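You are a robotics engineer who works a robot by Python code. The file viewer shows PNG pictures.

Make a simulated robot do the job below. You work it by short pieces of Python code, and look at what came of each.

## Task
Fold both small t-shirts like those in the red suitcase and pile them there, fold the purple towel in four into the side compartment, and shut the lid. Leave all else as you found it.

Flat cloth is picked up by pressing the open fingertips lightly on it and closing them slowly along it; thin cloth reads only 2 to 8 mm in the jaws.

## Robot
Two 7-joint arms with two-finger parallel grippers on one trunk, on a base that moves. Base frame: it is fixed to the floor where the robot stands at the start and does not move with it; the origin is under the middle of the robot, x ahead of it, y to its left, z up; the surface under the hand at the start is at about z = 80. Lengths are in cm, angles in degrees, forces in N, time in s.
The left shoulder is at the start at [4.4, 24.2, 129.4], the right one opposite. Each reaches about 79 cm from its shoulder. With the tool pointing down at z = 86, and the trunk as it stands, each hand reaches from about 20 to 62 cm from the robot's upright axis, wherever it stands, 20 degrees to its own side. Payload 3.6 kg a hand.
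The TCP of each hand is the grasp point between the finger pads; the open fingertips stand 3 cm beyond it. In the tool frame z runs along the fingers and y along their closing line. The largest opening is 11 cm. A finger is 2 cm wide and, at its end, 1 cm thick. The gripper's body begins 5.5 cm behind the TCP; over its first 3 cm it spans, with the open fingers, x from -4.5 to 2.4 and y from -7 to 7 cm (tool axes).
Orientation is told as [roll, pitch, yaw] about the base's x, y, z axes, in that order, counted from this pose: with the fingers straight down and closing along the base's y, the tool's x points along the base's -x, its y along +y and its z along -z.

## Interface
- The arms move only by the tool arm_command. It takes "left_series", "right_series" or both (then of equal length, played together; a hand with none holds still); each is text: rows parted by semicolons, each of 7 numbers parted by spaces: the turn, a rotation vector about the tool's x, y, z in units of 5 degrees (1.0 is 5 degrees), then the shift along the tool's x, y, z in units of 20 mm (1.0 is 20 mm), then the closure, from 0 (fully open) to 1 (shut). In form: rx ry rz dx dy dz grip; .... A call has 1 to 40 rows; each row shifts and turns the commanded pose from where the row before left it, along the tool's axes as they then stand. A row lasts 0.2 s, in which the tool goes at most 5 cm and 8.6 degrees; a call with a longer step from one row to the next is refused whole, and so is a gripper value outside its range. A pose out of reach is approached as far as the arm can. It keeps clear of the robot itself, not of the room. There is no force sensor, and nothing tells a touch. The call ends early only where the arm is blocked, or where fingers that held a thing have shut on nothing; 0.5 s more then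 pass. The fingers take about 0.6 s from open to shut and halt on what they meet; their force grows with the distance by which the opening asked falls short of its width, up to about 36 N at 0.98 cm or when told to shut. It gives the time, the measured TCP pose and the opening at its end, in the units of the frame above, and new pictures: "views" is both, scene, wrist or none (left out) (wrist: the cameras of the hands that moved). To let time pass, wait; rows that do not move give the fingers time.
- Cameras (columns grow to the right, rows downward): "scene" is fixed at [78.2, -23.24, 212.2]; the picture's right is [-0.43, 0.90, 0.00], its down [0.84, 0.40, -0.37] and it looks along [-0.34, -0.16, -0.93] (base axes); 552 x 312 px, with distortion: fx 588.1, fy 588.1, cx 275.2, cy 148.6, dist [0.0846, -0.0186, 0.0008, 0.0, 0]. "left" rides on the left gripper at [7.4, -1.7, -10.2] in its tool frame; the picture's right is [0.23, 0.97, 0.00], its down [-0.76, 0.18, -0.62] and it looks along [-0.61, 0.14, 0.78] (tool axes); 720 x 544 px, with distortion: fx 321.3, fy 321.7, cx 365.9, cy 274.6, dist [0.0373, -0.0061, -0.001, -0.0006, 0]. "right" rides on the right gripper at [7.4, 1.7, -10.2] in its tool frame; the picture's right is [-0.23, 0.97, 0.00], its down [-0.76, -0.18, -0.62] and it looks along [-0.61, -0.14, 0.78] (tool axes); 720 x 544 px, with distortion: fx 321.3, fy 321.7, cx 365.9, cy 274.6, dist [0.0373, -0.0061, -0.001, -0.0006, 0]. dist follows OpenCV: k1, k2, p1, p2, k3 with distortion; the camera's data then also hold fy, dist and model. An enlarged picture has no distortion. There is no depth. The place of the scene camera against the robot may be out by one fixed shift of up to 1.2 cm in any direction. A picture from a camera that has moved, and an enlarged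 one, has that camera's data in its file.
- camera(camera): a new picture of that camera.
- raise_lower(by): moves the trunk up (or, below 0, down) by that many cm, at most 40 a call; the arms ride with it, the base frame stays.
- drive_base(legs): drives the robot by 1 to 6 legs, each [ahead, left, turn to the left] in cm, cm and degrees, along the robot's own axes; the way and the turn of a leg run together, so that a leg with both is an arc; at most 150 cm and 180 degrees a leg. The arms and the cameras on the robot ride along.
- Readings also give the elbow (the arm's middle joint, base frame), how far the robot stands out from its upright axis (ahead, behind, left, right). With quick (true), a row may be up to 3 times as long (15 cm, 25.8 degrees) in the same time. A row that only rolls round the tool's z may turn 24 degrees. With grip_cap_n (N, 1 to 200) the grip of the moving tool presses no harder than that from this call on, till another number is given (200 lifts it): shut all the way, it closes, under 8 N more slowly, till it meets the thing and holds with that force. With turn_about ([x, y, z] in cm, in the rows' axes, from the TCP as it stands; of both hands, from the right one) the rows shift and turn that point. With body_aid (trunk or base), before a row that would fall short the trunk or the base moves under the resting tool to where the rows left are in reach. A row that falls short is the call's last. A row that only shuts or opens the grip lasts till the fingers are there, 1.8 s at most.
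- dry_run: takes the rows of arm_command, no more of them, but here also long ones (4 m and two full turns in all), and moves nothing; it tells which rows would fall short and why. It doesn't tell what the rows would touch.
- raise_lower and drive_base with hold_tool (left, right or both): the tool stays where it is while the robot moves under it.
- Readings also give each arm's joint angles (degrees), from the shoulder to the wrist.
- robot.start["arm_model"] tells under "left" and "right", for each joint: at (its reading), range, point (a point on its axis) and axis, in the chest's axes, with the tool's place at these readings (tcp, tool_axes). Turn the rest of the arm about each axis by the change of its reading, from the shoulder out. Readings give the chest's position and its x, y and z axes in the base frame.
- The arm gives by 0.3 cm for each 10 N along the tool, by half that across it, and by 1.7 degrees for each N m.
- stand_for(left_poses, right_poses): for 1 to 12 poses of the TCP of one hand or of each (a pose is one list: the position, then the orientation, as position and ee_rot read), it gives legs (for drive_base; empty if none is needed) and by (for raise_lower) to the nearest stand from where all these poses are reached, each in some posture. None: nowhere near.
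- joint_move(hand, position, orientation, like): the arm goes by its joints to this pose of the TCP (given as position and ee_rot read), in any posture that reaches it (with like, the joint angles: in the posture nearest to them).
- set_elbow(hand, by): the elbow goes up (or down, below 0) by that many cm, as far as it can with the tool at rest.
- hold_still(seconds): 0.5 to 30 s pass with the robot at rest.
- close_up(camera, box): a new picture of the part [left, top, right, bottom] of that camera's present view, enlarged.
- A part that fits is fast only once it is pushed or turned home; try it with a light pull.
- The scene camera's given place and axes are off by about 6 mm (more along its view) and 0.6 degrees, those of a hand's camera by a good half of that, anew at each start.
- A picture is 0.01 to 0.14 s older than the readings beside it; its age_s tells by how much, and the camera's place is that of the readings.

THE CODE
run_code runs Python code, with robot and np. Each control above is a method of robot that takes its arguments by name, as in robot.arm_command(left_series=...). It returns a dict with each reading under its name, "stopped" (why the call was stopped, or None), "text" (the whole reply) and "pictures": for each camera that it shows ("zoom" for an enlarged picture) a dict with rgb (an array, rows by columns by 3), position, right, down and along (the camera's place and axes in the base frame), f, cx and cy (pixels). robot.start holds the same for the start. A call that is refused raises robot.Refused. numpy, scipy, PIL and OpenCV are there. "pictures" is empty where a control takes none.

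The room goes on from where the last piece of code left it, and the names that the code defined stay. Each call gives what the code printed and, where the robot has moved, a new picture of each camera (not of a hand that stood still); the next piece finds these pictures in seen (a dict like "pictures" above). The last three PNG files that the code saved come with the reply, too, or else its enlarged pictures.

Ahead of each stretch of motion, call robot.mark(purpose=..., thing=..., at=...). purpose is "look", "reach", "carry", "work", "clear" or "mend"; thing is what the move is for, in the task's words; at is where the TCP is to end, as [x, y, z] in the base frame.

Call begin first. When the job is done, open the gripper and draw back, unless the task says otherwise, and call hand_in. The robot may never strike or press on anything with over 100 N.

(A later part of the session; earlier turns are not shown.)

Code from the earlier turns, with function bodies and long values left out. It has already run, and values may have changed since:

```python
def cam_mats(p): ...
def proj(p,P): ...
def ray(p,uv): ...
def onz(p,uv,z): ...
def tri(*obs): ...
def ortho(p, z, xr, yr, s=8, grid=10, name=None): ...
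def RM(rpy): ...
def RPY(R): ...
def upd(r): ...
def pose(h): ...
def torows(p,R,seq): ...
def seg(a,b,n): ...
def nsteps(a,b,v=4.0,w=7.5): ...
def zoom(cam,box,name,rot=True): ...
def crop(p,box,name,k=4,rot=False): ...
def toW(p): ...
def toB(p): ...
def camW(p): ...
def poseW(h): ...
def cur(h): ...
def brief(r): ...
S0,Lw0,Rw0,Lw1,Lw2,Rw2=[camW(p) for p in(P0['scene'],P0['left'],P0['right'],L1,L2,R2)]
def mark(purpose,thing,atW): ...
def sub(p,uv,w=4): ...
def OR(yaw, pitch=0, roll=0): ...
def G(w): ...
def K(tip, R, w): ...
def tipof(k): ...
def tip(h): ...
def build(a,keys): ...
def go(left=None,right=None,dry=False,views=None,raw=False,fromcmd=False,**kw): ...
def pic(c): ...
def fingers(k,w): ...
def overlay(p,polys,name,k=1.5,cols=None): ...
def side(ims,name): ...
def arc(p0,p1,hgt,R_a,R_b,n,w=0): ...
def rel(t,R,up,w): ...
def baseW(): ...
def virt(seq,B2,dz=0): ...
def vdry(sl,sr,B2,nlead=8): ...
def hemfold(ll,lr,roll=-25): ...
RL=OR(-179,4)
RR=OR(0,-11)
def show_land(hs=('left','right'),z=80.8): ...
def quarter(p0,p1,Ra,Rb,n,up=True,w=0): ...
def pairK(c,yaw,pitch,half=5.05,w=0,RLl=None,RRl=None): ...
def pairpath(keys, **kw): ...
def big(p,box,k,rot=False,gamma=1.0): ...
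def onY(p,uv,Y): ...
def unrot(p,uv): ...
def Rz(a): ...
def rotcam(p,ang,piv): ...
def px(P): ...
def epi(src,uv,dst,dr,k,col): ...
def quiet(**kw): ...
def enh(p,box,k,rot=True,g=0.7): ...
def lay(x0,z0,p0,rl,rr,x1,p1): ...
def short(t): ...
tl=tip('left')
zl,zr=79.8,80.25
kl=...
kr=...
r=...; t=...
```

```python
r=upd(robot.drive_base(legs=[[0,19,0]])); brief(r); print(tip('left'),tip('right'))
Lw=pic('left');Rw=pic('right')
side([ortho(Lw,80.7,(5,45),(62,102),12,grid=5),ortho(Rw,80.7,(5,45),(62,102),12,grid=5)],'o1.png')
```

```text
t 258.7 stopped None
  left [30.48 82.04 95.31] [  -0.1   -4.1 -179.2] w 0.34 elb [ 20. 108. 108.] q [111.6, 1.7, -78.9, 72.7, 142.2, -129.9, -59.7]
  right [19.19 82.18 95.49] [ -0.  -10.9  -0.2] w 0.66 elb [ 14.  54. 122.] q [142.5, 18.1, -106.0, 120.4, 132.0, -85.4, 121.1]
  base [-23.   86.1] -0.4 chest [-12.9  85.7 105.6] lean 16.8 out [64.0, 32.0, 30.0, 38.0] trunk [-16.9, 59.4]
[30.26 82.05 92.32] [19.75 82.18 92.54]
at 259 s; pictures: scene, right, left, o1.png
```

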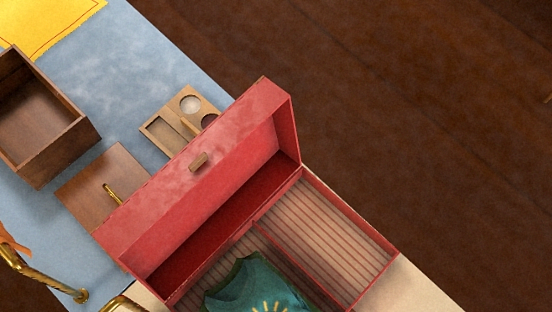

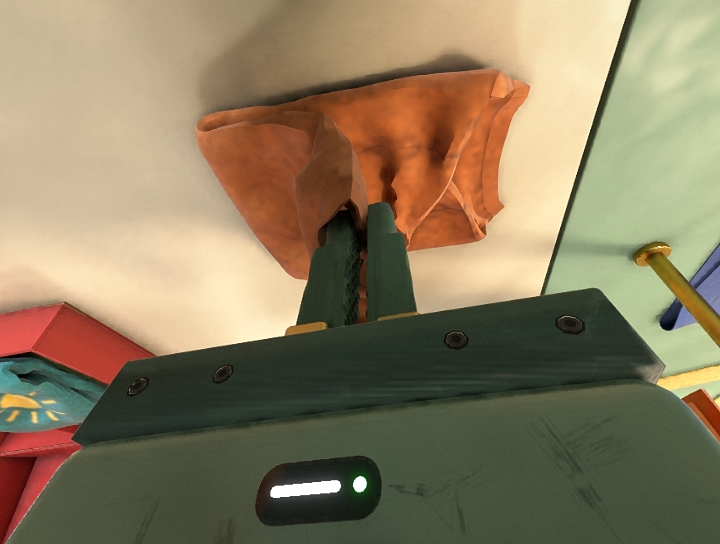

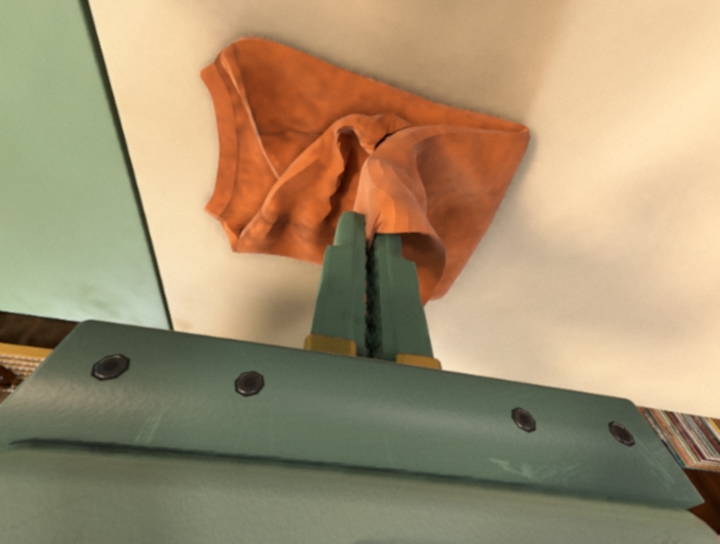

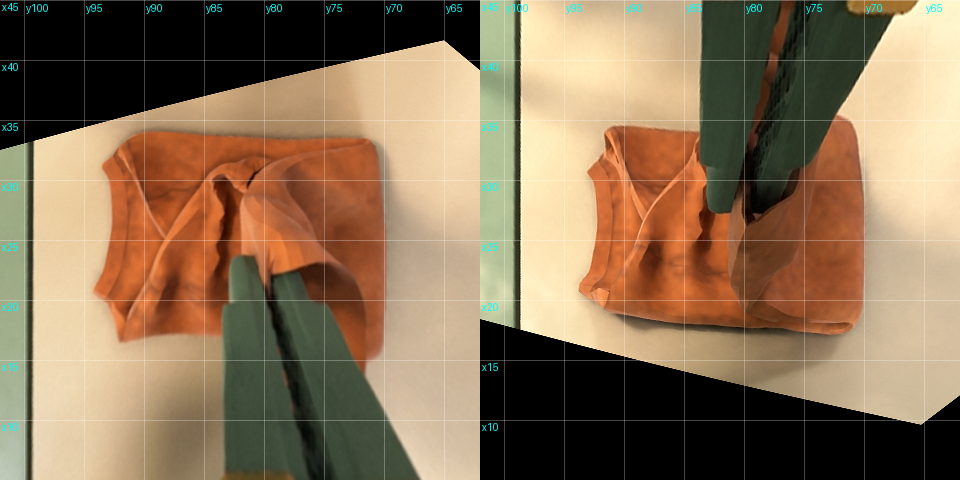

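```python
Rl=OR(-179,4,-22);Rr=OR(0,-11,-22); XL,XR=31.3,20.8
el=quarter(tip('left'),[XL,89.8,83.2],RL,Rl,7,False); er=quarter(tip('right'),[XR,89.7,83.4],RR,Rr,7,False)
kl=[(K([XL,89.8,83.2],Rl,0),1),(K([XL,89.8,83.2],Rl,2.4),1),(K([XL,93.9,83.7],OR(-179,4,-14),2.6),3),(K([XL+.5,93,90],OR(-179,4,-8),4),2),(K([XL+.7,87,94],RL,5),3)]
kr=[(K([XR,89.7,83.4],Rr,0),1),(K([XR,89.7,83.4],Rr,2.4),1),(K([XR,93.8,83.9],OR(0,-11,-14),2.6),3),(K([XR-.4,93,90],OR(0,-11,-8),4),2),(K([XR-.7,87,94],RR,5),3)]
sl=el+build(el[-1],kl); sr=er+build(er[-1],kr)
t=go(left=sl,right=sr,raw=True,dry=True)
if 'every row' in t:
    r=go(left=el,right=er,raw=True)
    mark('clear','orange small t-shirt',kl[-1][0][0])
    r=go(left=kl[1:],right=kr[1:])
    Lw=pic('left');Rw=pic('right')
    side([ortho(Lw,82,(5,45),(60,100),13,grid=5),ortho(Rw,82,(5,45),(60,100),13,grid=5)],'o1.png')
```

```text
17 rows: every row is in reach
t 261.1 stopped None
  left [31.51 90.96 85.97] [ 21.9  -4.  179.7] w 0.34 elb [ 17. 121.  95.] q [84.1, 24.9, -60.8, 93.9, 120.3, -112.1, -80.0]
  right [20.25 90.84 86.11] [-22.2 -10.1   4.2] w 0.64 elb [ 16.  72. 117.] q [133.8, -15.5, -116.0, 92.9, 139.0, -97.4, 124.5]
  base [-23.  86.] -0.4 chest [-12.9  85.7 105.6] lean 16.8 out [65.0, 32.0, 42.0, 31.0] trunk [-16.9, 59.4]
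  >> ["left joints allow a turn about the tool's z of: [120.0, -300.0]", "right joints allow a turn about the tool's z of: [60.0, -340.0]"]
   left tip [31.31 89.84 83.19] err [ 0.01  0.04 -0.01]
   right tip [20.81 89.74 83.38] err [ 0.01  0.04 -0.02]
t 263.3 stopped None
  left [32.18 86.99 96.99] [  -0.2   -4.1 -179.4] w 5.02 elb [ 20. 112. 109.] q [113.8, 8.8, -79.5, 74.9, 146.0, -132.0, -62.8]
  right [19.48 86.97 97.  ] [  0.  -11.   -0.2] w 5.04 elb [ 15.  59. 122.] q [140.6, 10.3, -101.4, 111.9, 135.4, -90.3, 123.6]
  base [-23.  86.] -0.4 chest [-12.9  85.8 105.6] lean 16.8 out [66.0, 32.0, 33.0, 33.0] trunk [-16.9, 59.4]
  >> ["left joints allow a turn about the tool's z of: [130.0, -270.0]", "right joints allow a turn about the tool's z of: [80.0, -340.0]"]
   left tip [31.96 87.   94.  ] err [-0.04  0.   -0.  ]
   right tip [20.05 86.96 94.06] err [-0.05 -0.04  0.06]
at 263 s; pictures: scene, right, left, o1.png
```

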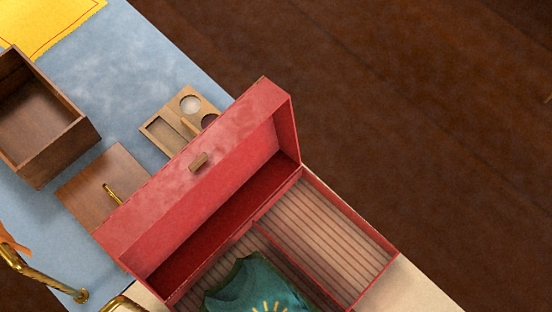

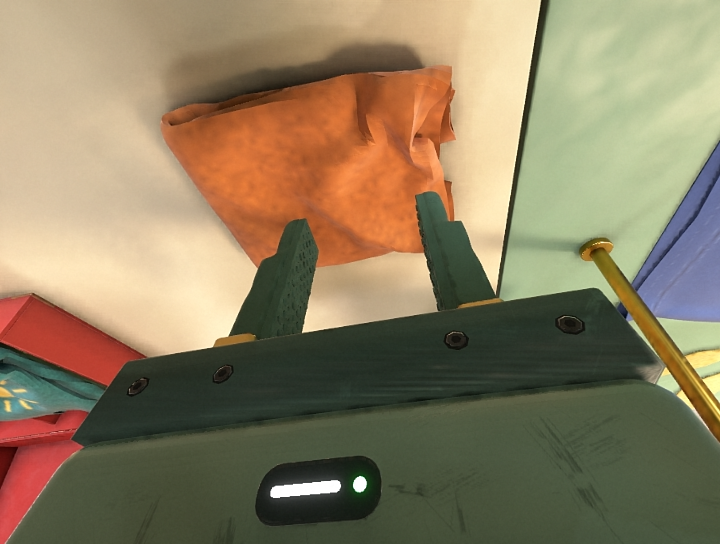

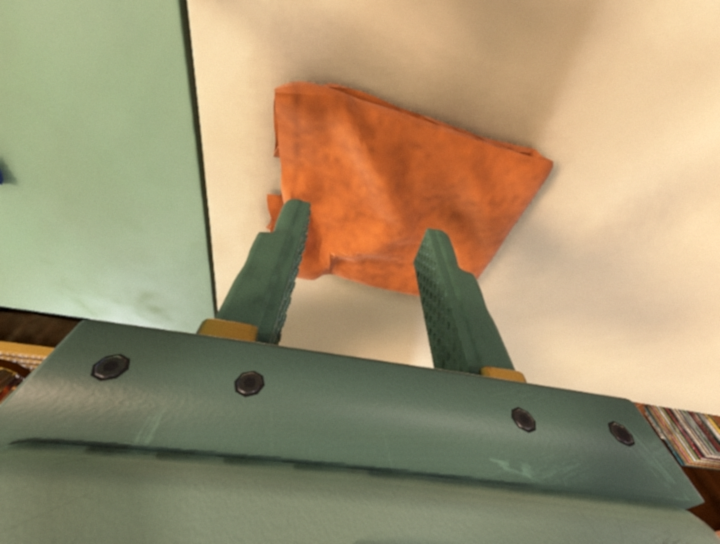

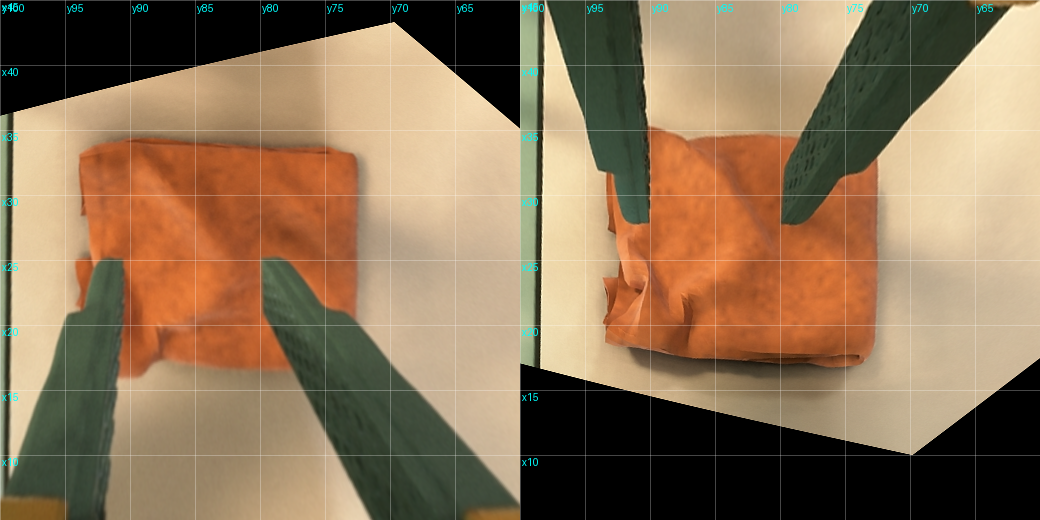

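```python
kl=[(K([30.5,74.8,89],RL,4.4),4),(K([30.3,74.2,85],RL,4.4),2)]
kr=[(K([20.0,74.5,89],RR,4.4),4),(K([20.2,73.9,85],RR,4.4),2)]
t=go(left=kl+[(K([30.3,74.2,80],RL,4),2)],right=kr+[(K([20.2,73.9,80.3],RR,4),2)],dry=True)
if 'every row' in t:
    mark('reach','orange small t-shirt',kl[-1][0][0])
    r=go(left=kl,right=kr); show_land(z=81.5)
```

```text
8 rows: every row is in reach
t 265.6 stopped None
  left [30.57 74.12 88.05] [   0.2   -3.7 -179.1] w 4.43 elb [ 19. 100. 104.] q [103.5, -13.2, -79.9, 56.3, 126.7, -121.8, -67.8]
  right [19.65 73.87 87.92] [  0.1 -11.1   0.2] w 4.45 elb [ 14.  46. 115.] q [129.9, 34.3, -110.5, 132.1, 113.7, -87.0, 121.2]
  base [-23.  86.] -0.4 chest [-12.9  85.7 105.6] lean 16.8 out [64.0, 32.0, 31.0, 47.0] trunk [-16.9, 59.4]
  >> ["left joints allow a turn about the tool's z of: [120.0, -260.0]", "right joints allow a turn about the tool's z of: [70.0, -330.0]"]
   left tip [30.38 74.11 85.06] err [ 0.08 -0.09  0.06]
   right tip [20.23 73.87 84.98] err [ 0.03 -0.03 -0.02]
at 266 s; pictures: scene, right, left, c1.png, c2.png
```

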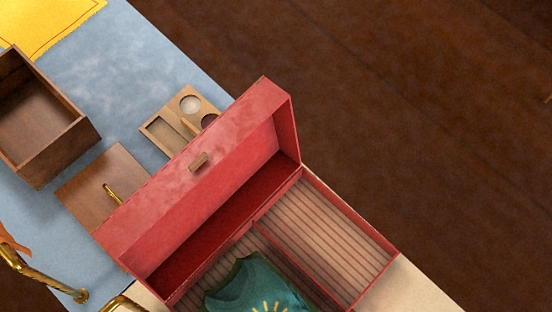

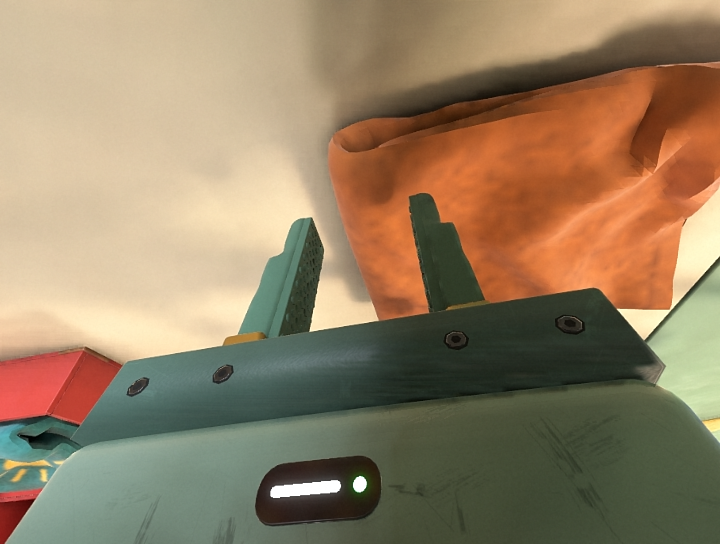

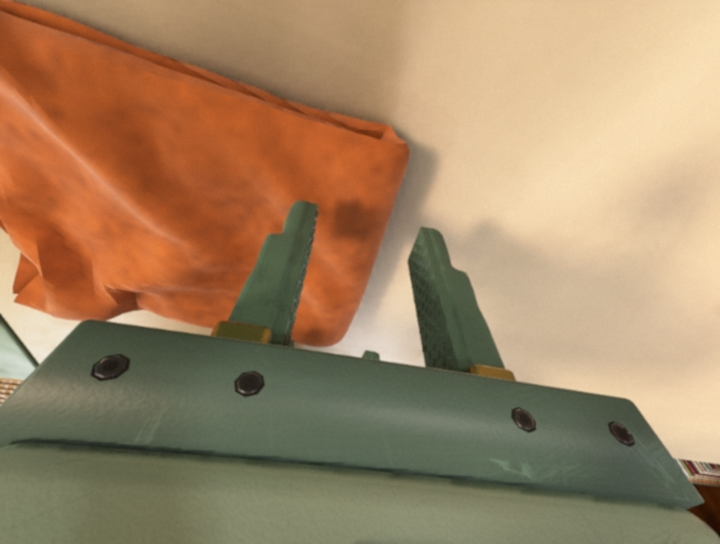

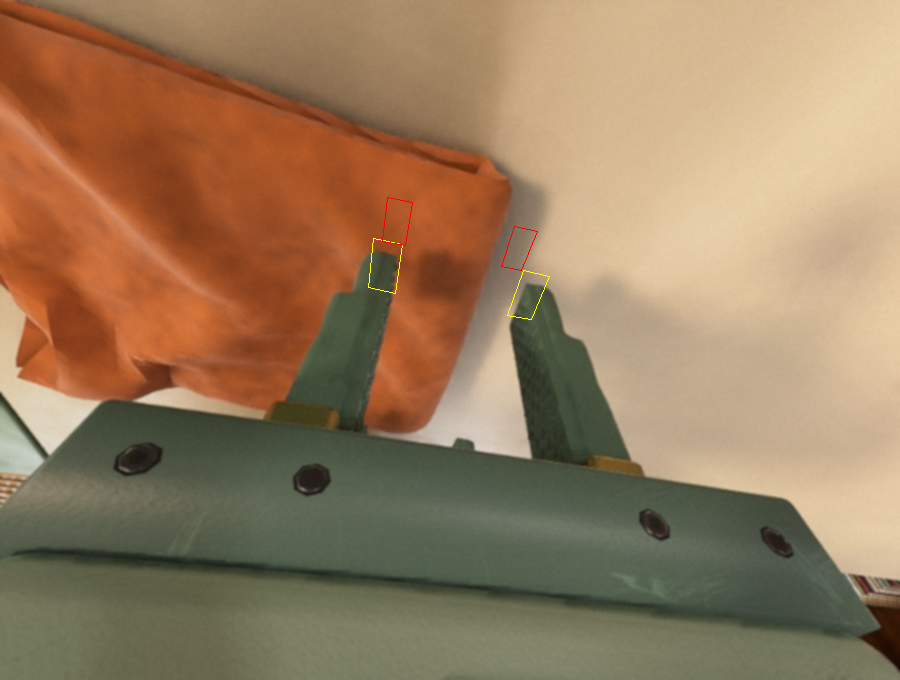

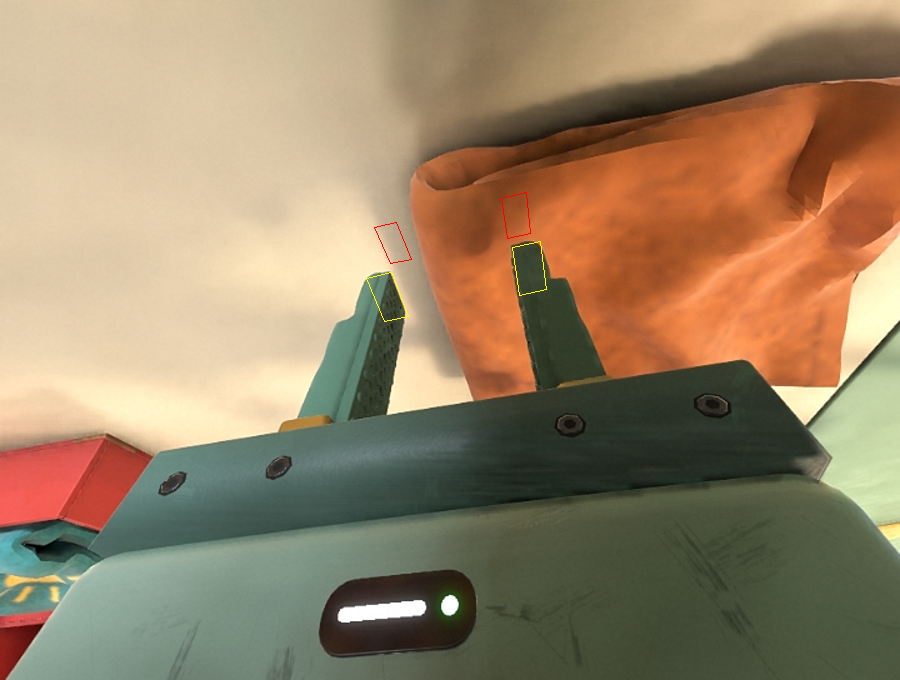

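```python
zl,zr=80.05,80.5
kl=[(K([30.3,74.0,82],RL,4.4),2),(K([30.3,74.0,zl],RL,4.4),2),(K([30.3,75.8,zl],RL,0),8),(K([30.3,75.8,zl+.01],RL,0),1)]
kr=[(K([20.2,74.0,82],RR,4.4),2),(K([20.2,74.0,zr],RR,4.4),2),(K([20.2,75.8,zr],RR,0),8),(K([20.2,75.8,zr+.01],RR,0),1)]
r=go(left=kl,right=kr)
if r['stopped'] is None and min(r['left_grip_width'],r['right_grip_width'])>0.4:
    sl,sr=pairpath([(25.25,75.8,80.4,0,0,0),(25.25,77.3,86,0,0,3),(25.25,81.5,103,0,0,7),(28,86,115,90,-28,16)])
    t=go(left=sl,right=sr,raw=True,dry=True,fromcmd=True)
    if 'every row' in t:
        mark('carry','orange small t-shirt',[37,31.5,93])
        r=go(left=sl,right=sr,raw=True,fromcmd=True)
```

```text
t 268.5 stopped None
  left [30.31 75.55 83.7 ] [   0.2   -4.  -178.7] w 0.9 elb [ 19. 102. 101.] q [97.9, -9.8, -81.0, 60.6, 121.0, -118.1, -69.1]
  right [19.63 75.66 83.99] [ -0.1 -11.4  -0. ] w 0.66 elb [ 16.  49. 112.] q [124.1, 29.2, -112.8, 130.1, 105.6, -85.0, 125.6]
  base [-23.  86.] -0.4 chest [-13.   85.7 105.6] lean 16.7 out [64.0, 32.0, 30.0, 44.0] trunk [-16.9, 59.4]
  >> ["left joints allow a turn about the tool's z of: [110.0, -270.0]", "right joints allow a turn about the tool's z of: [50.0, -310.0]"]
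   left tip [30.11 75.53 80.71] err [-0.19 -0.27  0.65]
   right tip [20.22 75.65 81.05] err [ 0.02 -0.15  0.54]
26 rows: every row is in reach
t 274.2 stopped None
  left [ 26.61  91.24 117.47] [ 27.9  -4.1 -90.8] w 0.78 elb [ 10. 119. 127.] q [153.2, 23.0, -91.4, 96.4, 144.1, -109.7, 20.6]
  right [ 26.69  80.51 117.76] [-28.4  -9.4  95.2] w 0.61 elb [ 14.  52. 120.] q [135.2, 22.9, -68.3, 97.7, 141.0, -126.3, 30.7]
  base [-23.  86.] -0.4 chest [-12.9  85.7 105.7] lean 16.7 out [53.0, 32.0, 39.0, 41.0] trunk [-16.9, 59.4]
  >> ["left joints allow a turn about the tool's z of: [230.0, -160.0]", "right joints allow a turn about the tool's z of: [170.0, -230.0]"]
   left tip [ 28.01  91.03 114.83] err [ 0.01 -0.02 -0.02]
   right tip [ 28.07  81.06 115.16] err [0.07 0.11 0.01]
at 274 s; pictures: scene, right, left
```

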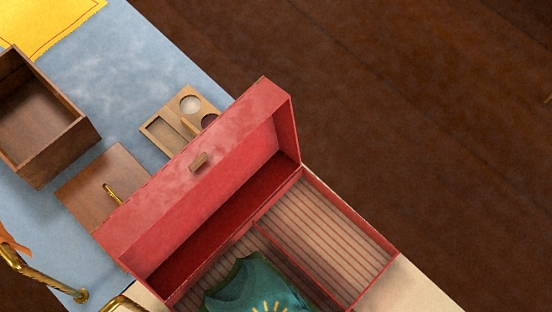

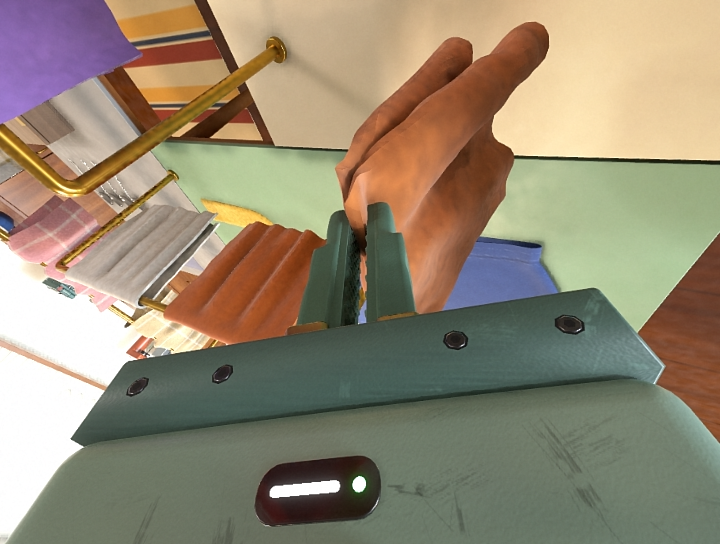

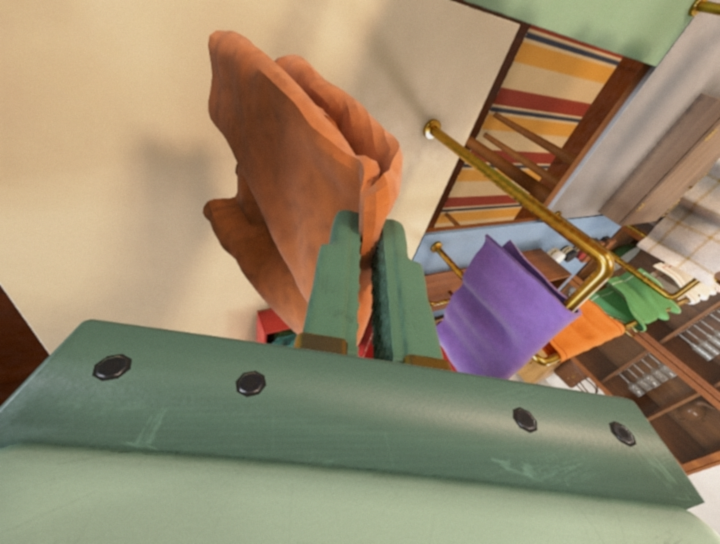

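```python
LwT2=camW(seen['left']); RwT2=camW(seen['right'])
r=upd(robot.drive_base(legs=[[0.4,-54.5,0]])); brief(r); print(tip('left'),tip('right'))
Lw9=pic('left');Rw9=pic('right')
side([ortho(Lw9,87.5,(25,70),(10,50),12,grid=5),ortho(Rw9,87.5,(25,70),(10,50),12,grid=5)],'o1.png')
```

```text
t 278.9 stopped None
  left [ 26.81  38.06 117.46] [ 27.8  -4.  -90.9] w 0.78 elb [ 10.  66. 127.] q [153.3, 23.0, -91.4, 96.3, 144.3, -109.8, 20.5]
  right [ 26.89  27.28 117.71] [-28.4  -9.5  95. ] w 0.61 elb [ 15.  -1. 120.] q [135.2, 23.0, -68.3, 97.8, 141.0, -126.2, 30.8]
  base [-23.1  32.5] -0.3 chest [-12.7  32.6 105.6] lean 16.8 out [53.0, 32.0, 39.0, 41.0] trunk [-17.0, 59.3]
[ 28.2   37.85 114.81] [ 28.28  27.84 115.11]
at 279 s; pictures: scene, right, left, o1.png
```

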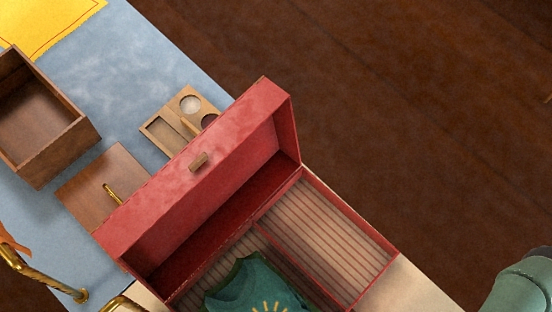

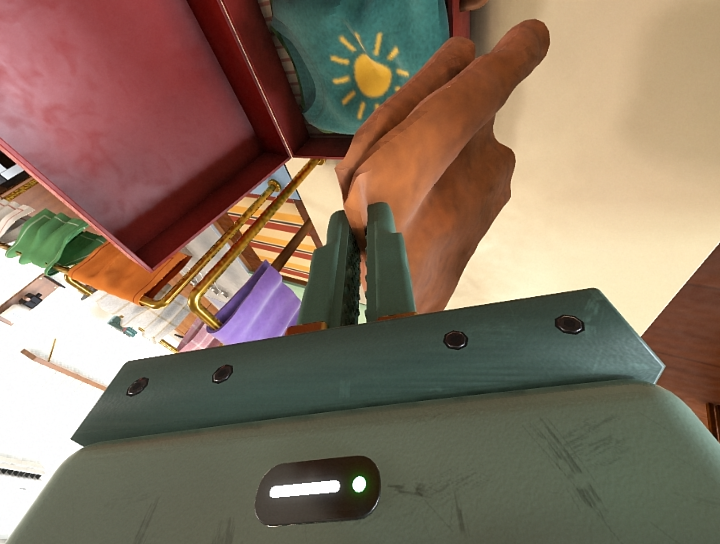

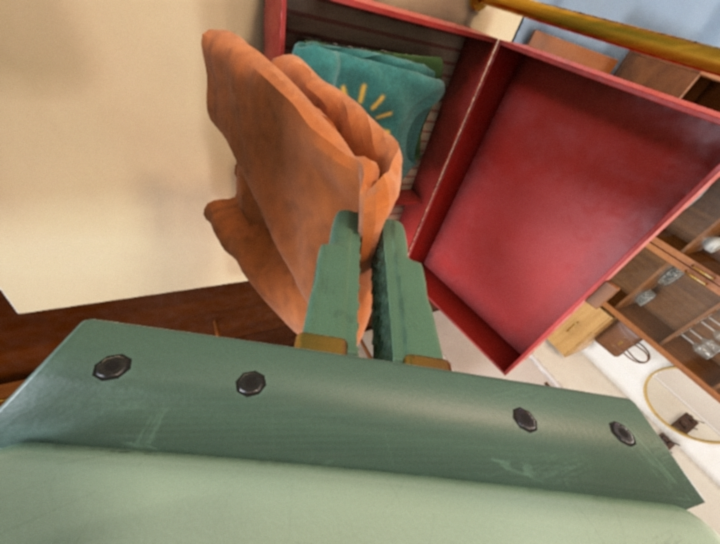

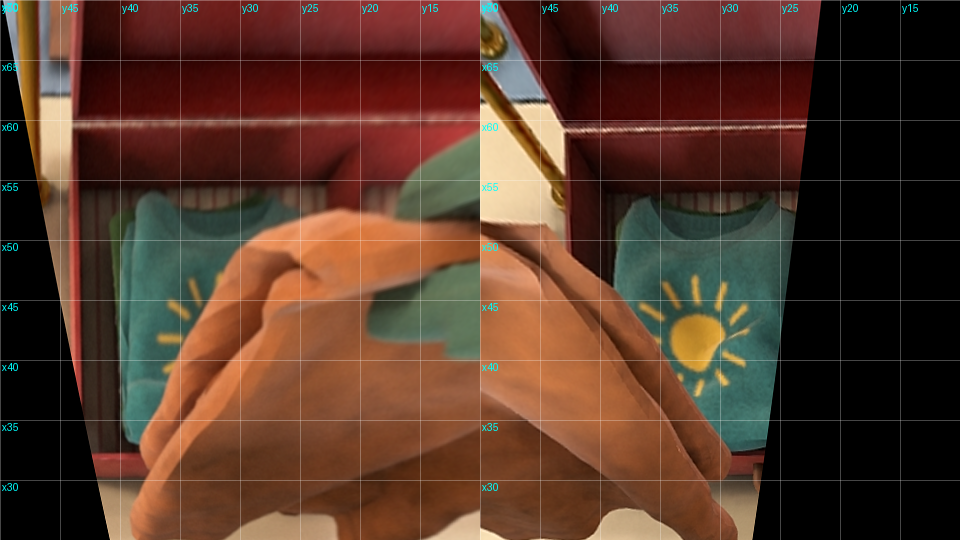

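```python
c0=(tip('left')+tip('right'))/2; print(c0)
sl,sr=pairpath([(c0[0],c0[1],c0[2],90,-28,0),(32,32.4,115.5,90,-31,2),(46,31.6,115.5,90,-42,5),(55.5,31.5,113,90,-50,4),(59,31.5,111.5,90,-53,3)])
t=go(left=sl,right=sr,raw=True,dry=True)
if 'every row' in t:
    r=go(left=sl,right=sr,raw=True)
    Lw=pic('left');Rw=pic('right')
```

```text
[ 28.24  32.85 114.96]
14 rows: every row is in reach
t 282.9 stopped None
  left [ 56.59  36.79 113.12] [ 53.1  -3.4 -92.5] w 0.78 elb [ 19.  54. 116.] q [125.9, -0.3, -86.2, 37.7, 89.0, -74.9, -26.8]
  right [ 56.62  25.92 113.39] [-53.5  -6.4  98.8] w 0.61 elb [ 20.   9. 111.] q [115.0, 3.3, -55.8, 44.1, 72.7, -82.6, -36.2]
  base [-23.1  32.6] -0.3 chest [-12.7  32.7 105.7] lean 16.8 out [83.0, 32.0, 30.0, 32.0] trunk [-17.0, 59.3]
  >> ["left joints allow a turn about the tool's z of: [140.0, -200.0]", "right joints allow a turn about the tool's z of: [210.0, -130.0]"]
   left tip [ 58.98  36.58 111.32] err [-0.02  0.03 -0.03]
   right tip [ 58.97  26.48 111.62] err [-0.03  0.03 -0.03]
at 283 s; pictures: scene, right, left
```

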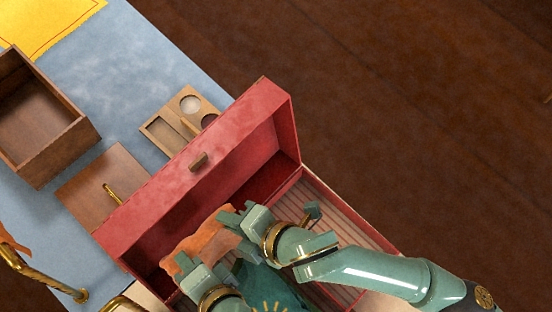

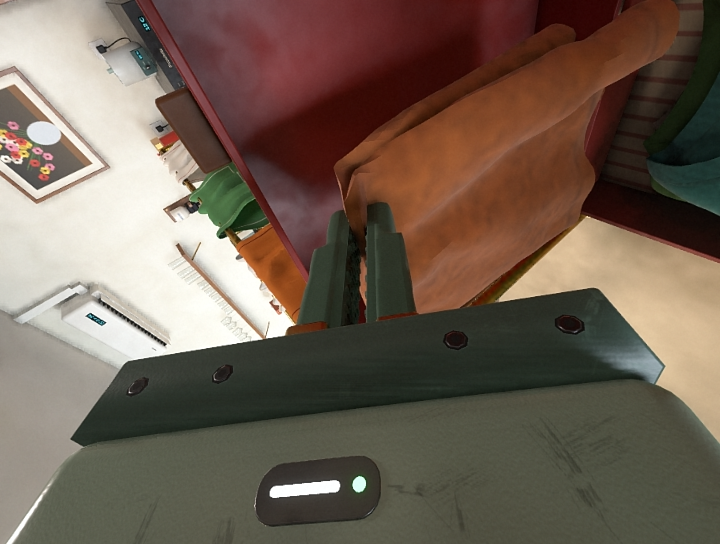

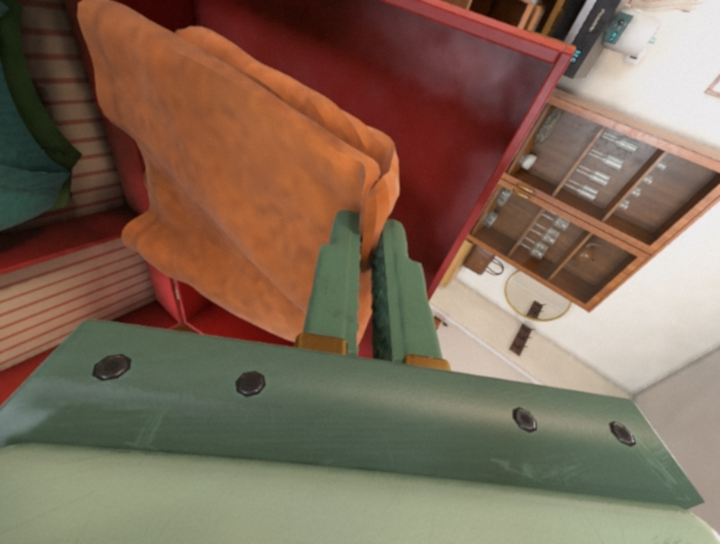

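```python
print('hem left',tri((Lw,(79,5)),(Rw,(583,213))),tri((Lw,(100,110)),(Rw,(594,178))))
print('hem right',tri((Lw,(123,236)),(Rw,(678,15))))
print('teal neck',tri((Lw,(72,172)),(S0 if False else camW(robot.camera(camera='scene')['pictures']['scene']),(238,259))))
```

```text
hem left (array([57.06, 39.37, 91.02]), [0.04, 0.04]) (array([56.37, 34.56, 92.59]), [0.26, 0.26])
hem right (array([55.55, 24.78, 92.14]), [0.21, 0.21])
teal neck (array([56.48, 27.85, 86.92]), [1.45, 1.45])
at 284 s; pictures: none, as the robot has not moved
```

```python
keys=[(59,31.5,111.5,90,-53,0),(59,31.3,109,90,-53,2)]
for i,th in enumerate(np.linspace(84,171,13)):
    f=i/12; rad=20-1.5*f
    keys.append((56.3+rad*np.cos(np.radians(th)),31.3,87.7+rad*np.sin(np.radians(th)),90,-53+11*f,1))
sl,sr=pairpath(keys)
t=go(left=sl,right=sr,raw=True,dry=True)
if 'every row' in t:
    r=go(left=sl,right=sr,raw=True)
    Lw=pic('left');Rw=pic('right')
    side([ortho(Lw,90,(25,70),(10,50),12,grid=5),ortho(Rw,90,(25,70),(10,50),12,grid=5)],'o1.png')
    zoom('scene',[150,212,330,312],'z1.png',rot=False)
```

```text
15 rows: every row is in reach
t 287.8 stopped None
  left [35.97 36.64 92.65] [ 42.4  -3.5 -92. ] w 0.78 elb [ 18.  66. 112.] q [122.0, 22.4, -103.9, 111.0, 82.8, -88.5, 32.5]
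  right [35.98 25.7  92.98] [-42.6  -8.4  97.5] w 0.61 elb [16. -5. 98.] q [90.4, 29.7, -68.0, 115.4, 77.7, -105.7, 15.3]
  base [-23.1  32.6] -0.3 chest [-12.7  32.7 105.7] lean 16.7 out [62.0, 32.0, 40.0, 44.0] trunk [-17.0, 59.3]
  >> ["left joints allow a turn about the tool's z of: [200.0, -140.0]", "right joints allow a turn about the tool's z of: [200.0, -190.0]"]
   left tip [37.99 36.43 90.44] err [-0.04  0.08 -0.01]
   right tip [37.95 26.28 90.8 ] err [-0.08  0.03  0.05]
at 288 s; pictures: scene, right, left, o1.png, z1.png
```

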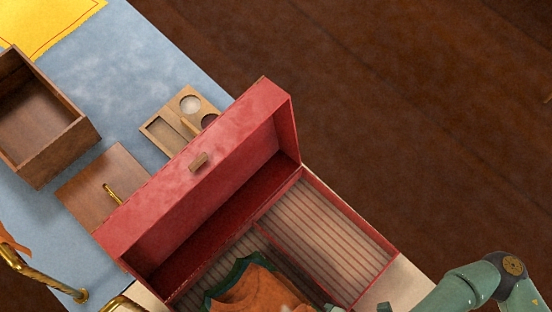

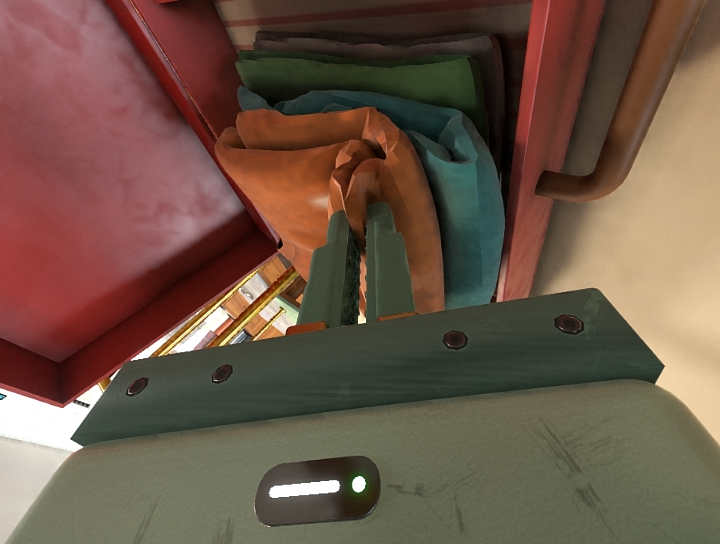

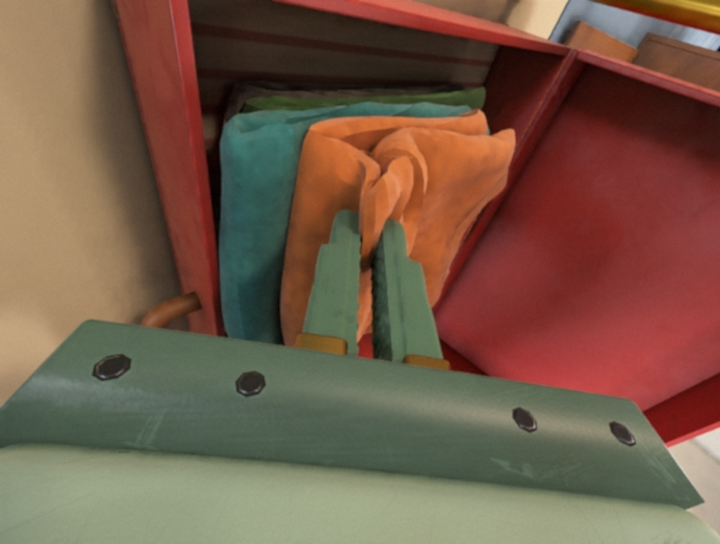

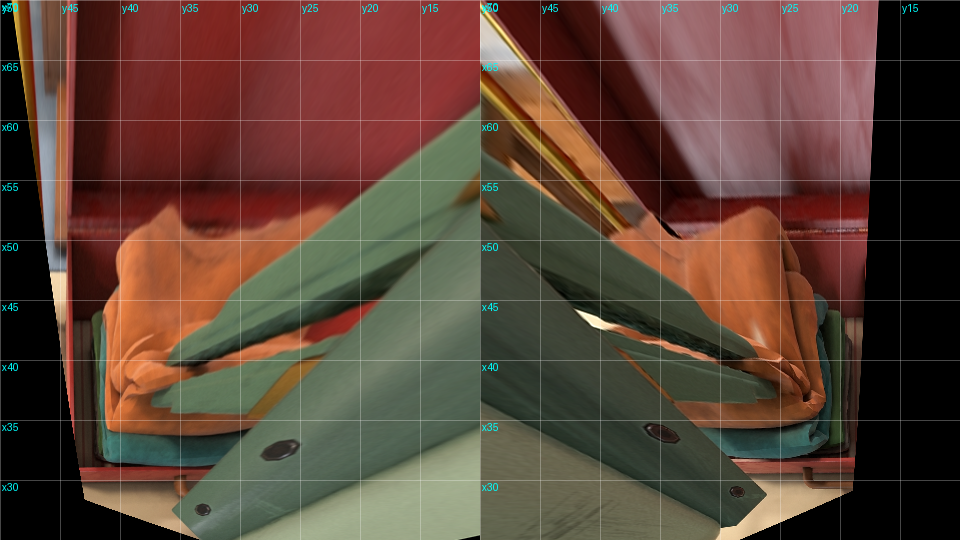

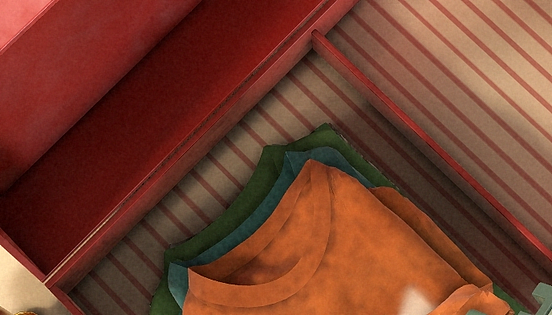

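```python
l1,r1=pairK((38.0,31.3,90.8),90,-42,half=5.05,w=2.6)
l2,r2=pairK((35.2,31.3,94.2),90,-42,half=5.05,w=2.8)
l3,r3=pairK((32,31.3,99),90,-30,half=6.5,w=3)
kl=[(l1,1),(l2,3),(l3,2)];kr=[(r1,1),(r2,3),(r3,2)]
t=go(left=kl,right=kr,dry=True)
if 'every row' in t:
    mark('clear','orange small t-shirt',l3[0])
    r=go(left=kl,right=kr)
    Lw=pic('left');Rw=pic('right')
    side([ortho(Lw,88,(25,65),(10,50),14,grid=5),ortho(Rw,88,(25,65),(10,50),14,grid=5)],'o1.png')
```

```text
6 rows: every row is in reach
t 290.0 stopped None
  left [ 30.62  38.   101.51] [ 29.6  -3.8 -91.3] w 2.98 elb [ 15.  68. 119.] q [135.3, 25.7, -97.3, 111.4, 115.1, -95.0, 25.7]
  right [ 30.5   24.22 101.72] [-30.5  -9.6  95.5] w 2.91 elb [ 17.  -6. 107.] q [108.4, 32.0, -66.7, 116.6, 113.3, -117.7, 26.8]
  base [-23.1  32.6] -0.3 chest [-12.7  32.7 105.6] lean 16.8 out [57.0, 32.0, 41.0, 46.0] trunk [-17.0, 59.3]
  >> ["left joints allow a turn about the tool's z of: [230.0, -170.0]", "right joints allow a turn about the tool's z of: [150.0, -220.0]"]
   left tip [32.1  37.79 98.91] err [ 0.1  -0.01  0.06]
   right tip [31.97 24.8  99.17] err [-0.03 -0.    0.02]
at 290 s; pictures: scene, right, left, o1.png
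```

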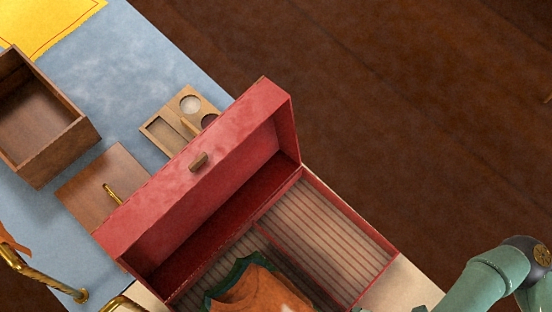

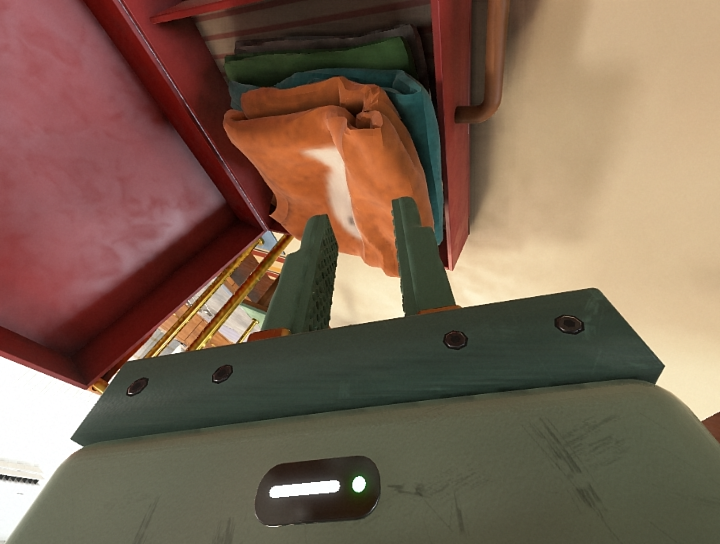

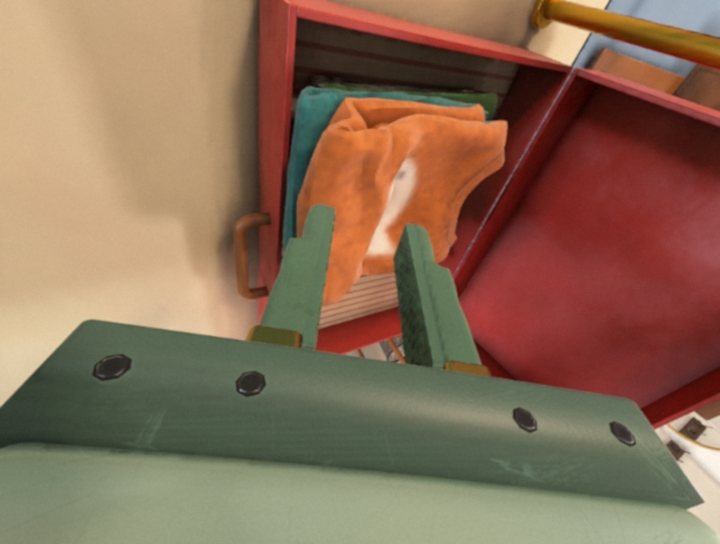

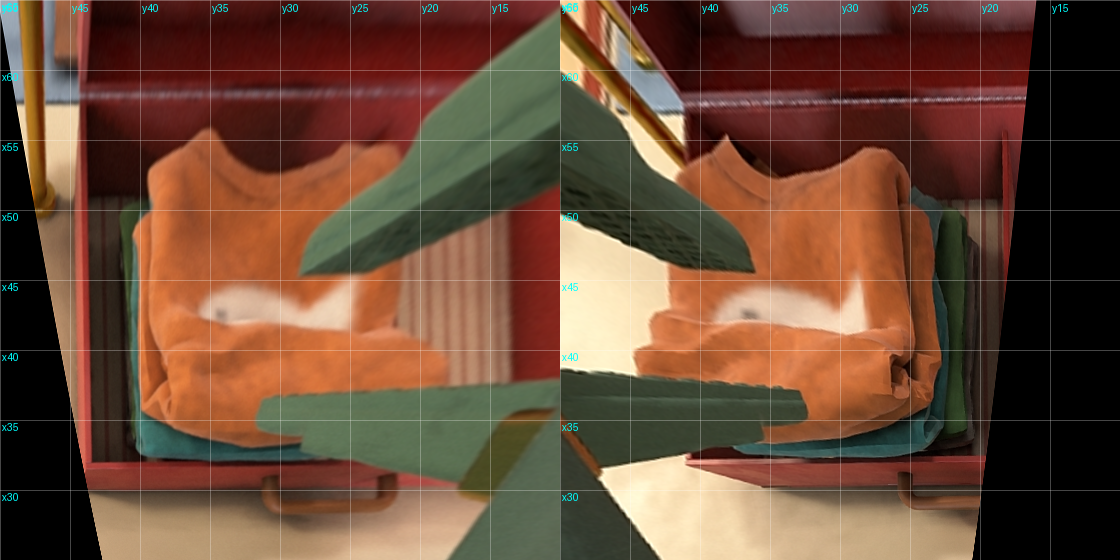

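```python
from PIL import Image
S=pic('scene');Lw=pic('left');Rw=pic('right')
Image.fromarray(S['rgb']).resize((1104,624),Image.LANCZOS).save('s.png')
Image.fromarray(Lw['rgb']).save('l.png');Image.fromarray(Rw['rgb']).save('r.png')
print(baseW(),tip('left'),tip('right'))
for p in (S,Lw,Rw): print({k:np.round(v,2) for k,v in p.items() if k not in('rgb',) and not isinstance(v,(str,dict)) and v is not None})
```

```text
[-23.12  32.58  -0.3 ] [32.1  37.79 98.91] [31.97 24.8  99.17]
{'position': array([ 34.79,  40.26, 212.2 ]), 'right': array([-0.71, -0.7 ,  0.  ]), 'down': array([-0.65,  0.66, -0.37]), 'along': array([ 0.26, -0.27, -0.93]), 'f': np.float64(588.1), 'cx': np.float64(275.2), 'cy': np.float64(148.6), 'fy': np.float64(588.1), 'dist': array([ 0.08, -0.02,  0.  ,  0.  ,  0.  ]), 'age_s': np.float64(0.11)}
{'position': array([ 24.18,  46.07, 108.95]), 'right': array([0.85, 0.24, 0.46]), 'down': array([-0.17, -0.71,  0.68]), 'along': array([ 0.49, -0.66, -0.57]), 'f': np.float64(321.3), 'cx': np.float64(365.9), 'cy': np.float64(274.6), 'fy': np.float64(321.7), 'dist': array([ 0.04, -0.01, -0.  , -0.  ,  0.  ]), 'age_s': np.float64(0.14)}
{'position': array([ 24.6 ,  15.11, 108.26]), 'right': array([-0.86,  0.23, -0.45]), 'down': array([-0.22,  0.63,  0.75]), 'along': array([ 0.45,  0.74, -0.49]), 'f': np.float64(321.3), 'cx': np.float64(365.9), 'cy': np.float64(274.6), 'fy': np.float64(321.7), 'dist': array([ 0.04, -0.01, -0.  , -0.  ,  0.  ]), 'age_s': np.float64(0.12)}
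at 290 s; pictures: s.png, l.png, r.png
```

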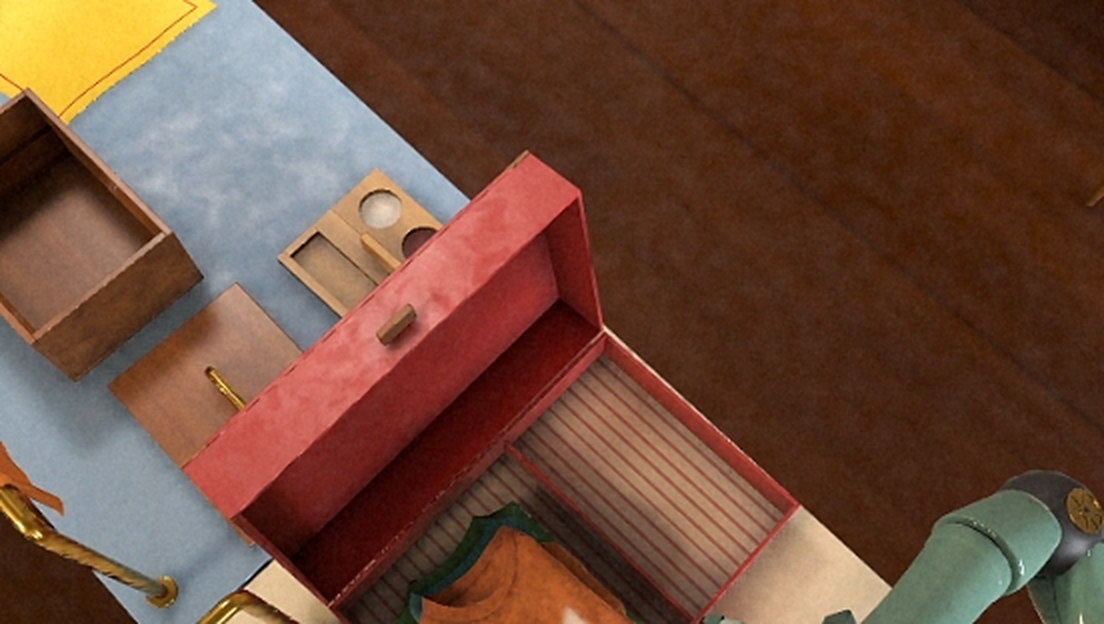

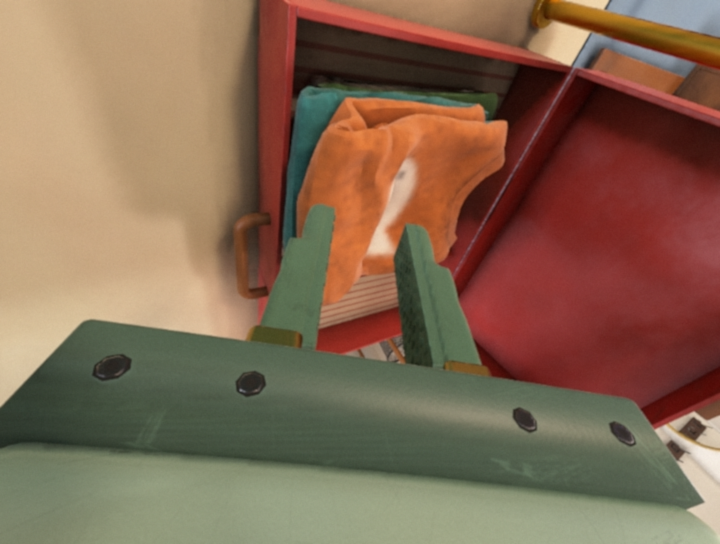

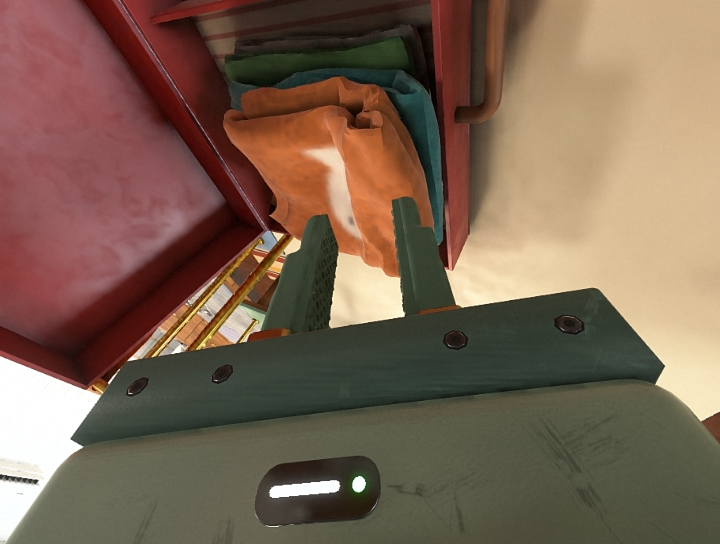

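```python
ZL=camW(zoom('left',[230,50,530,330],'zl.png',rot=False));ZR=camW(zoom('right',[200,20,500,300],'zr.png',rot=False))
print(ZL['rgb'].shape,ZR['rgb'].shape)
```

```text
(546, 720, 3) (546, 720, 3)
at 290 s; pictures: zl.png, zr.png
```

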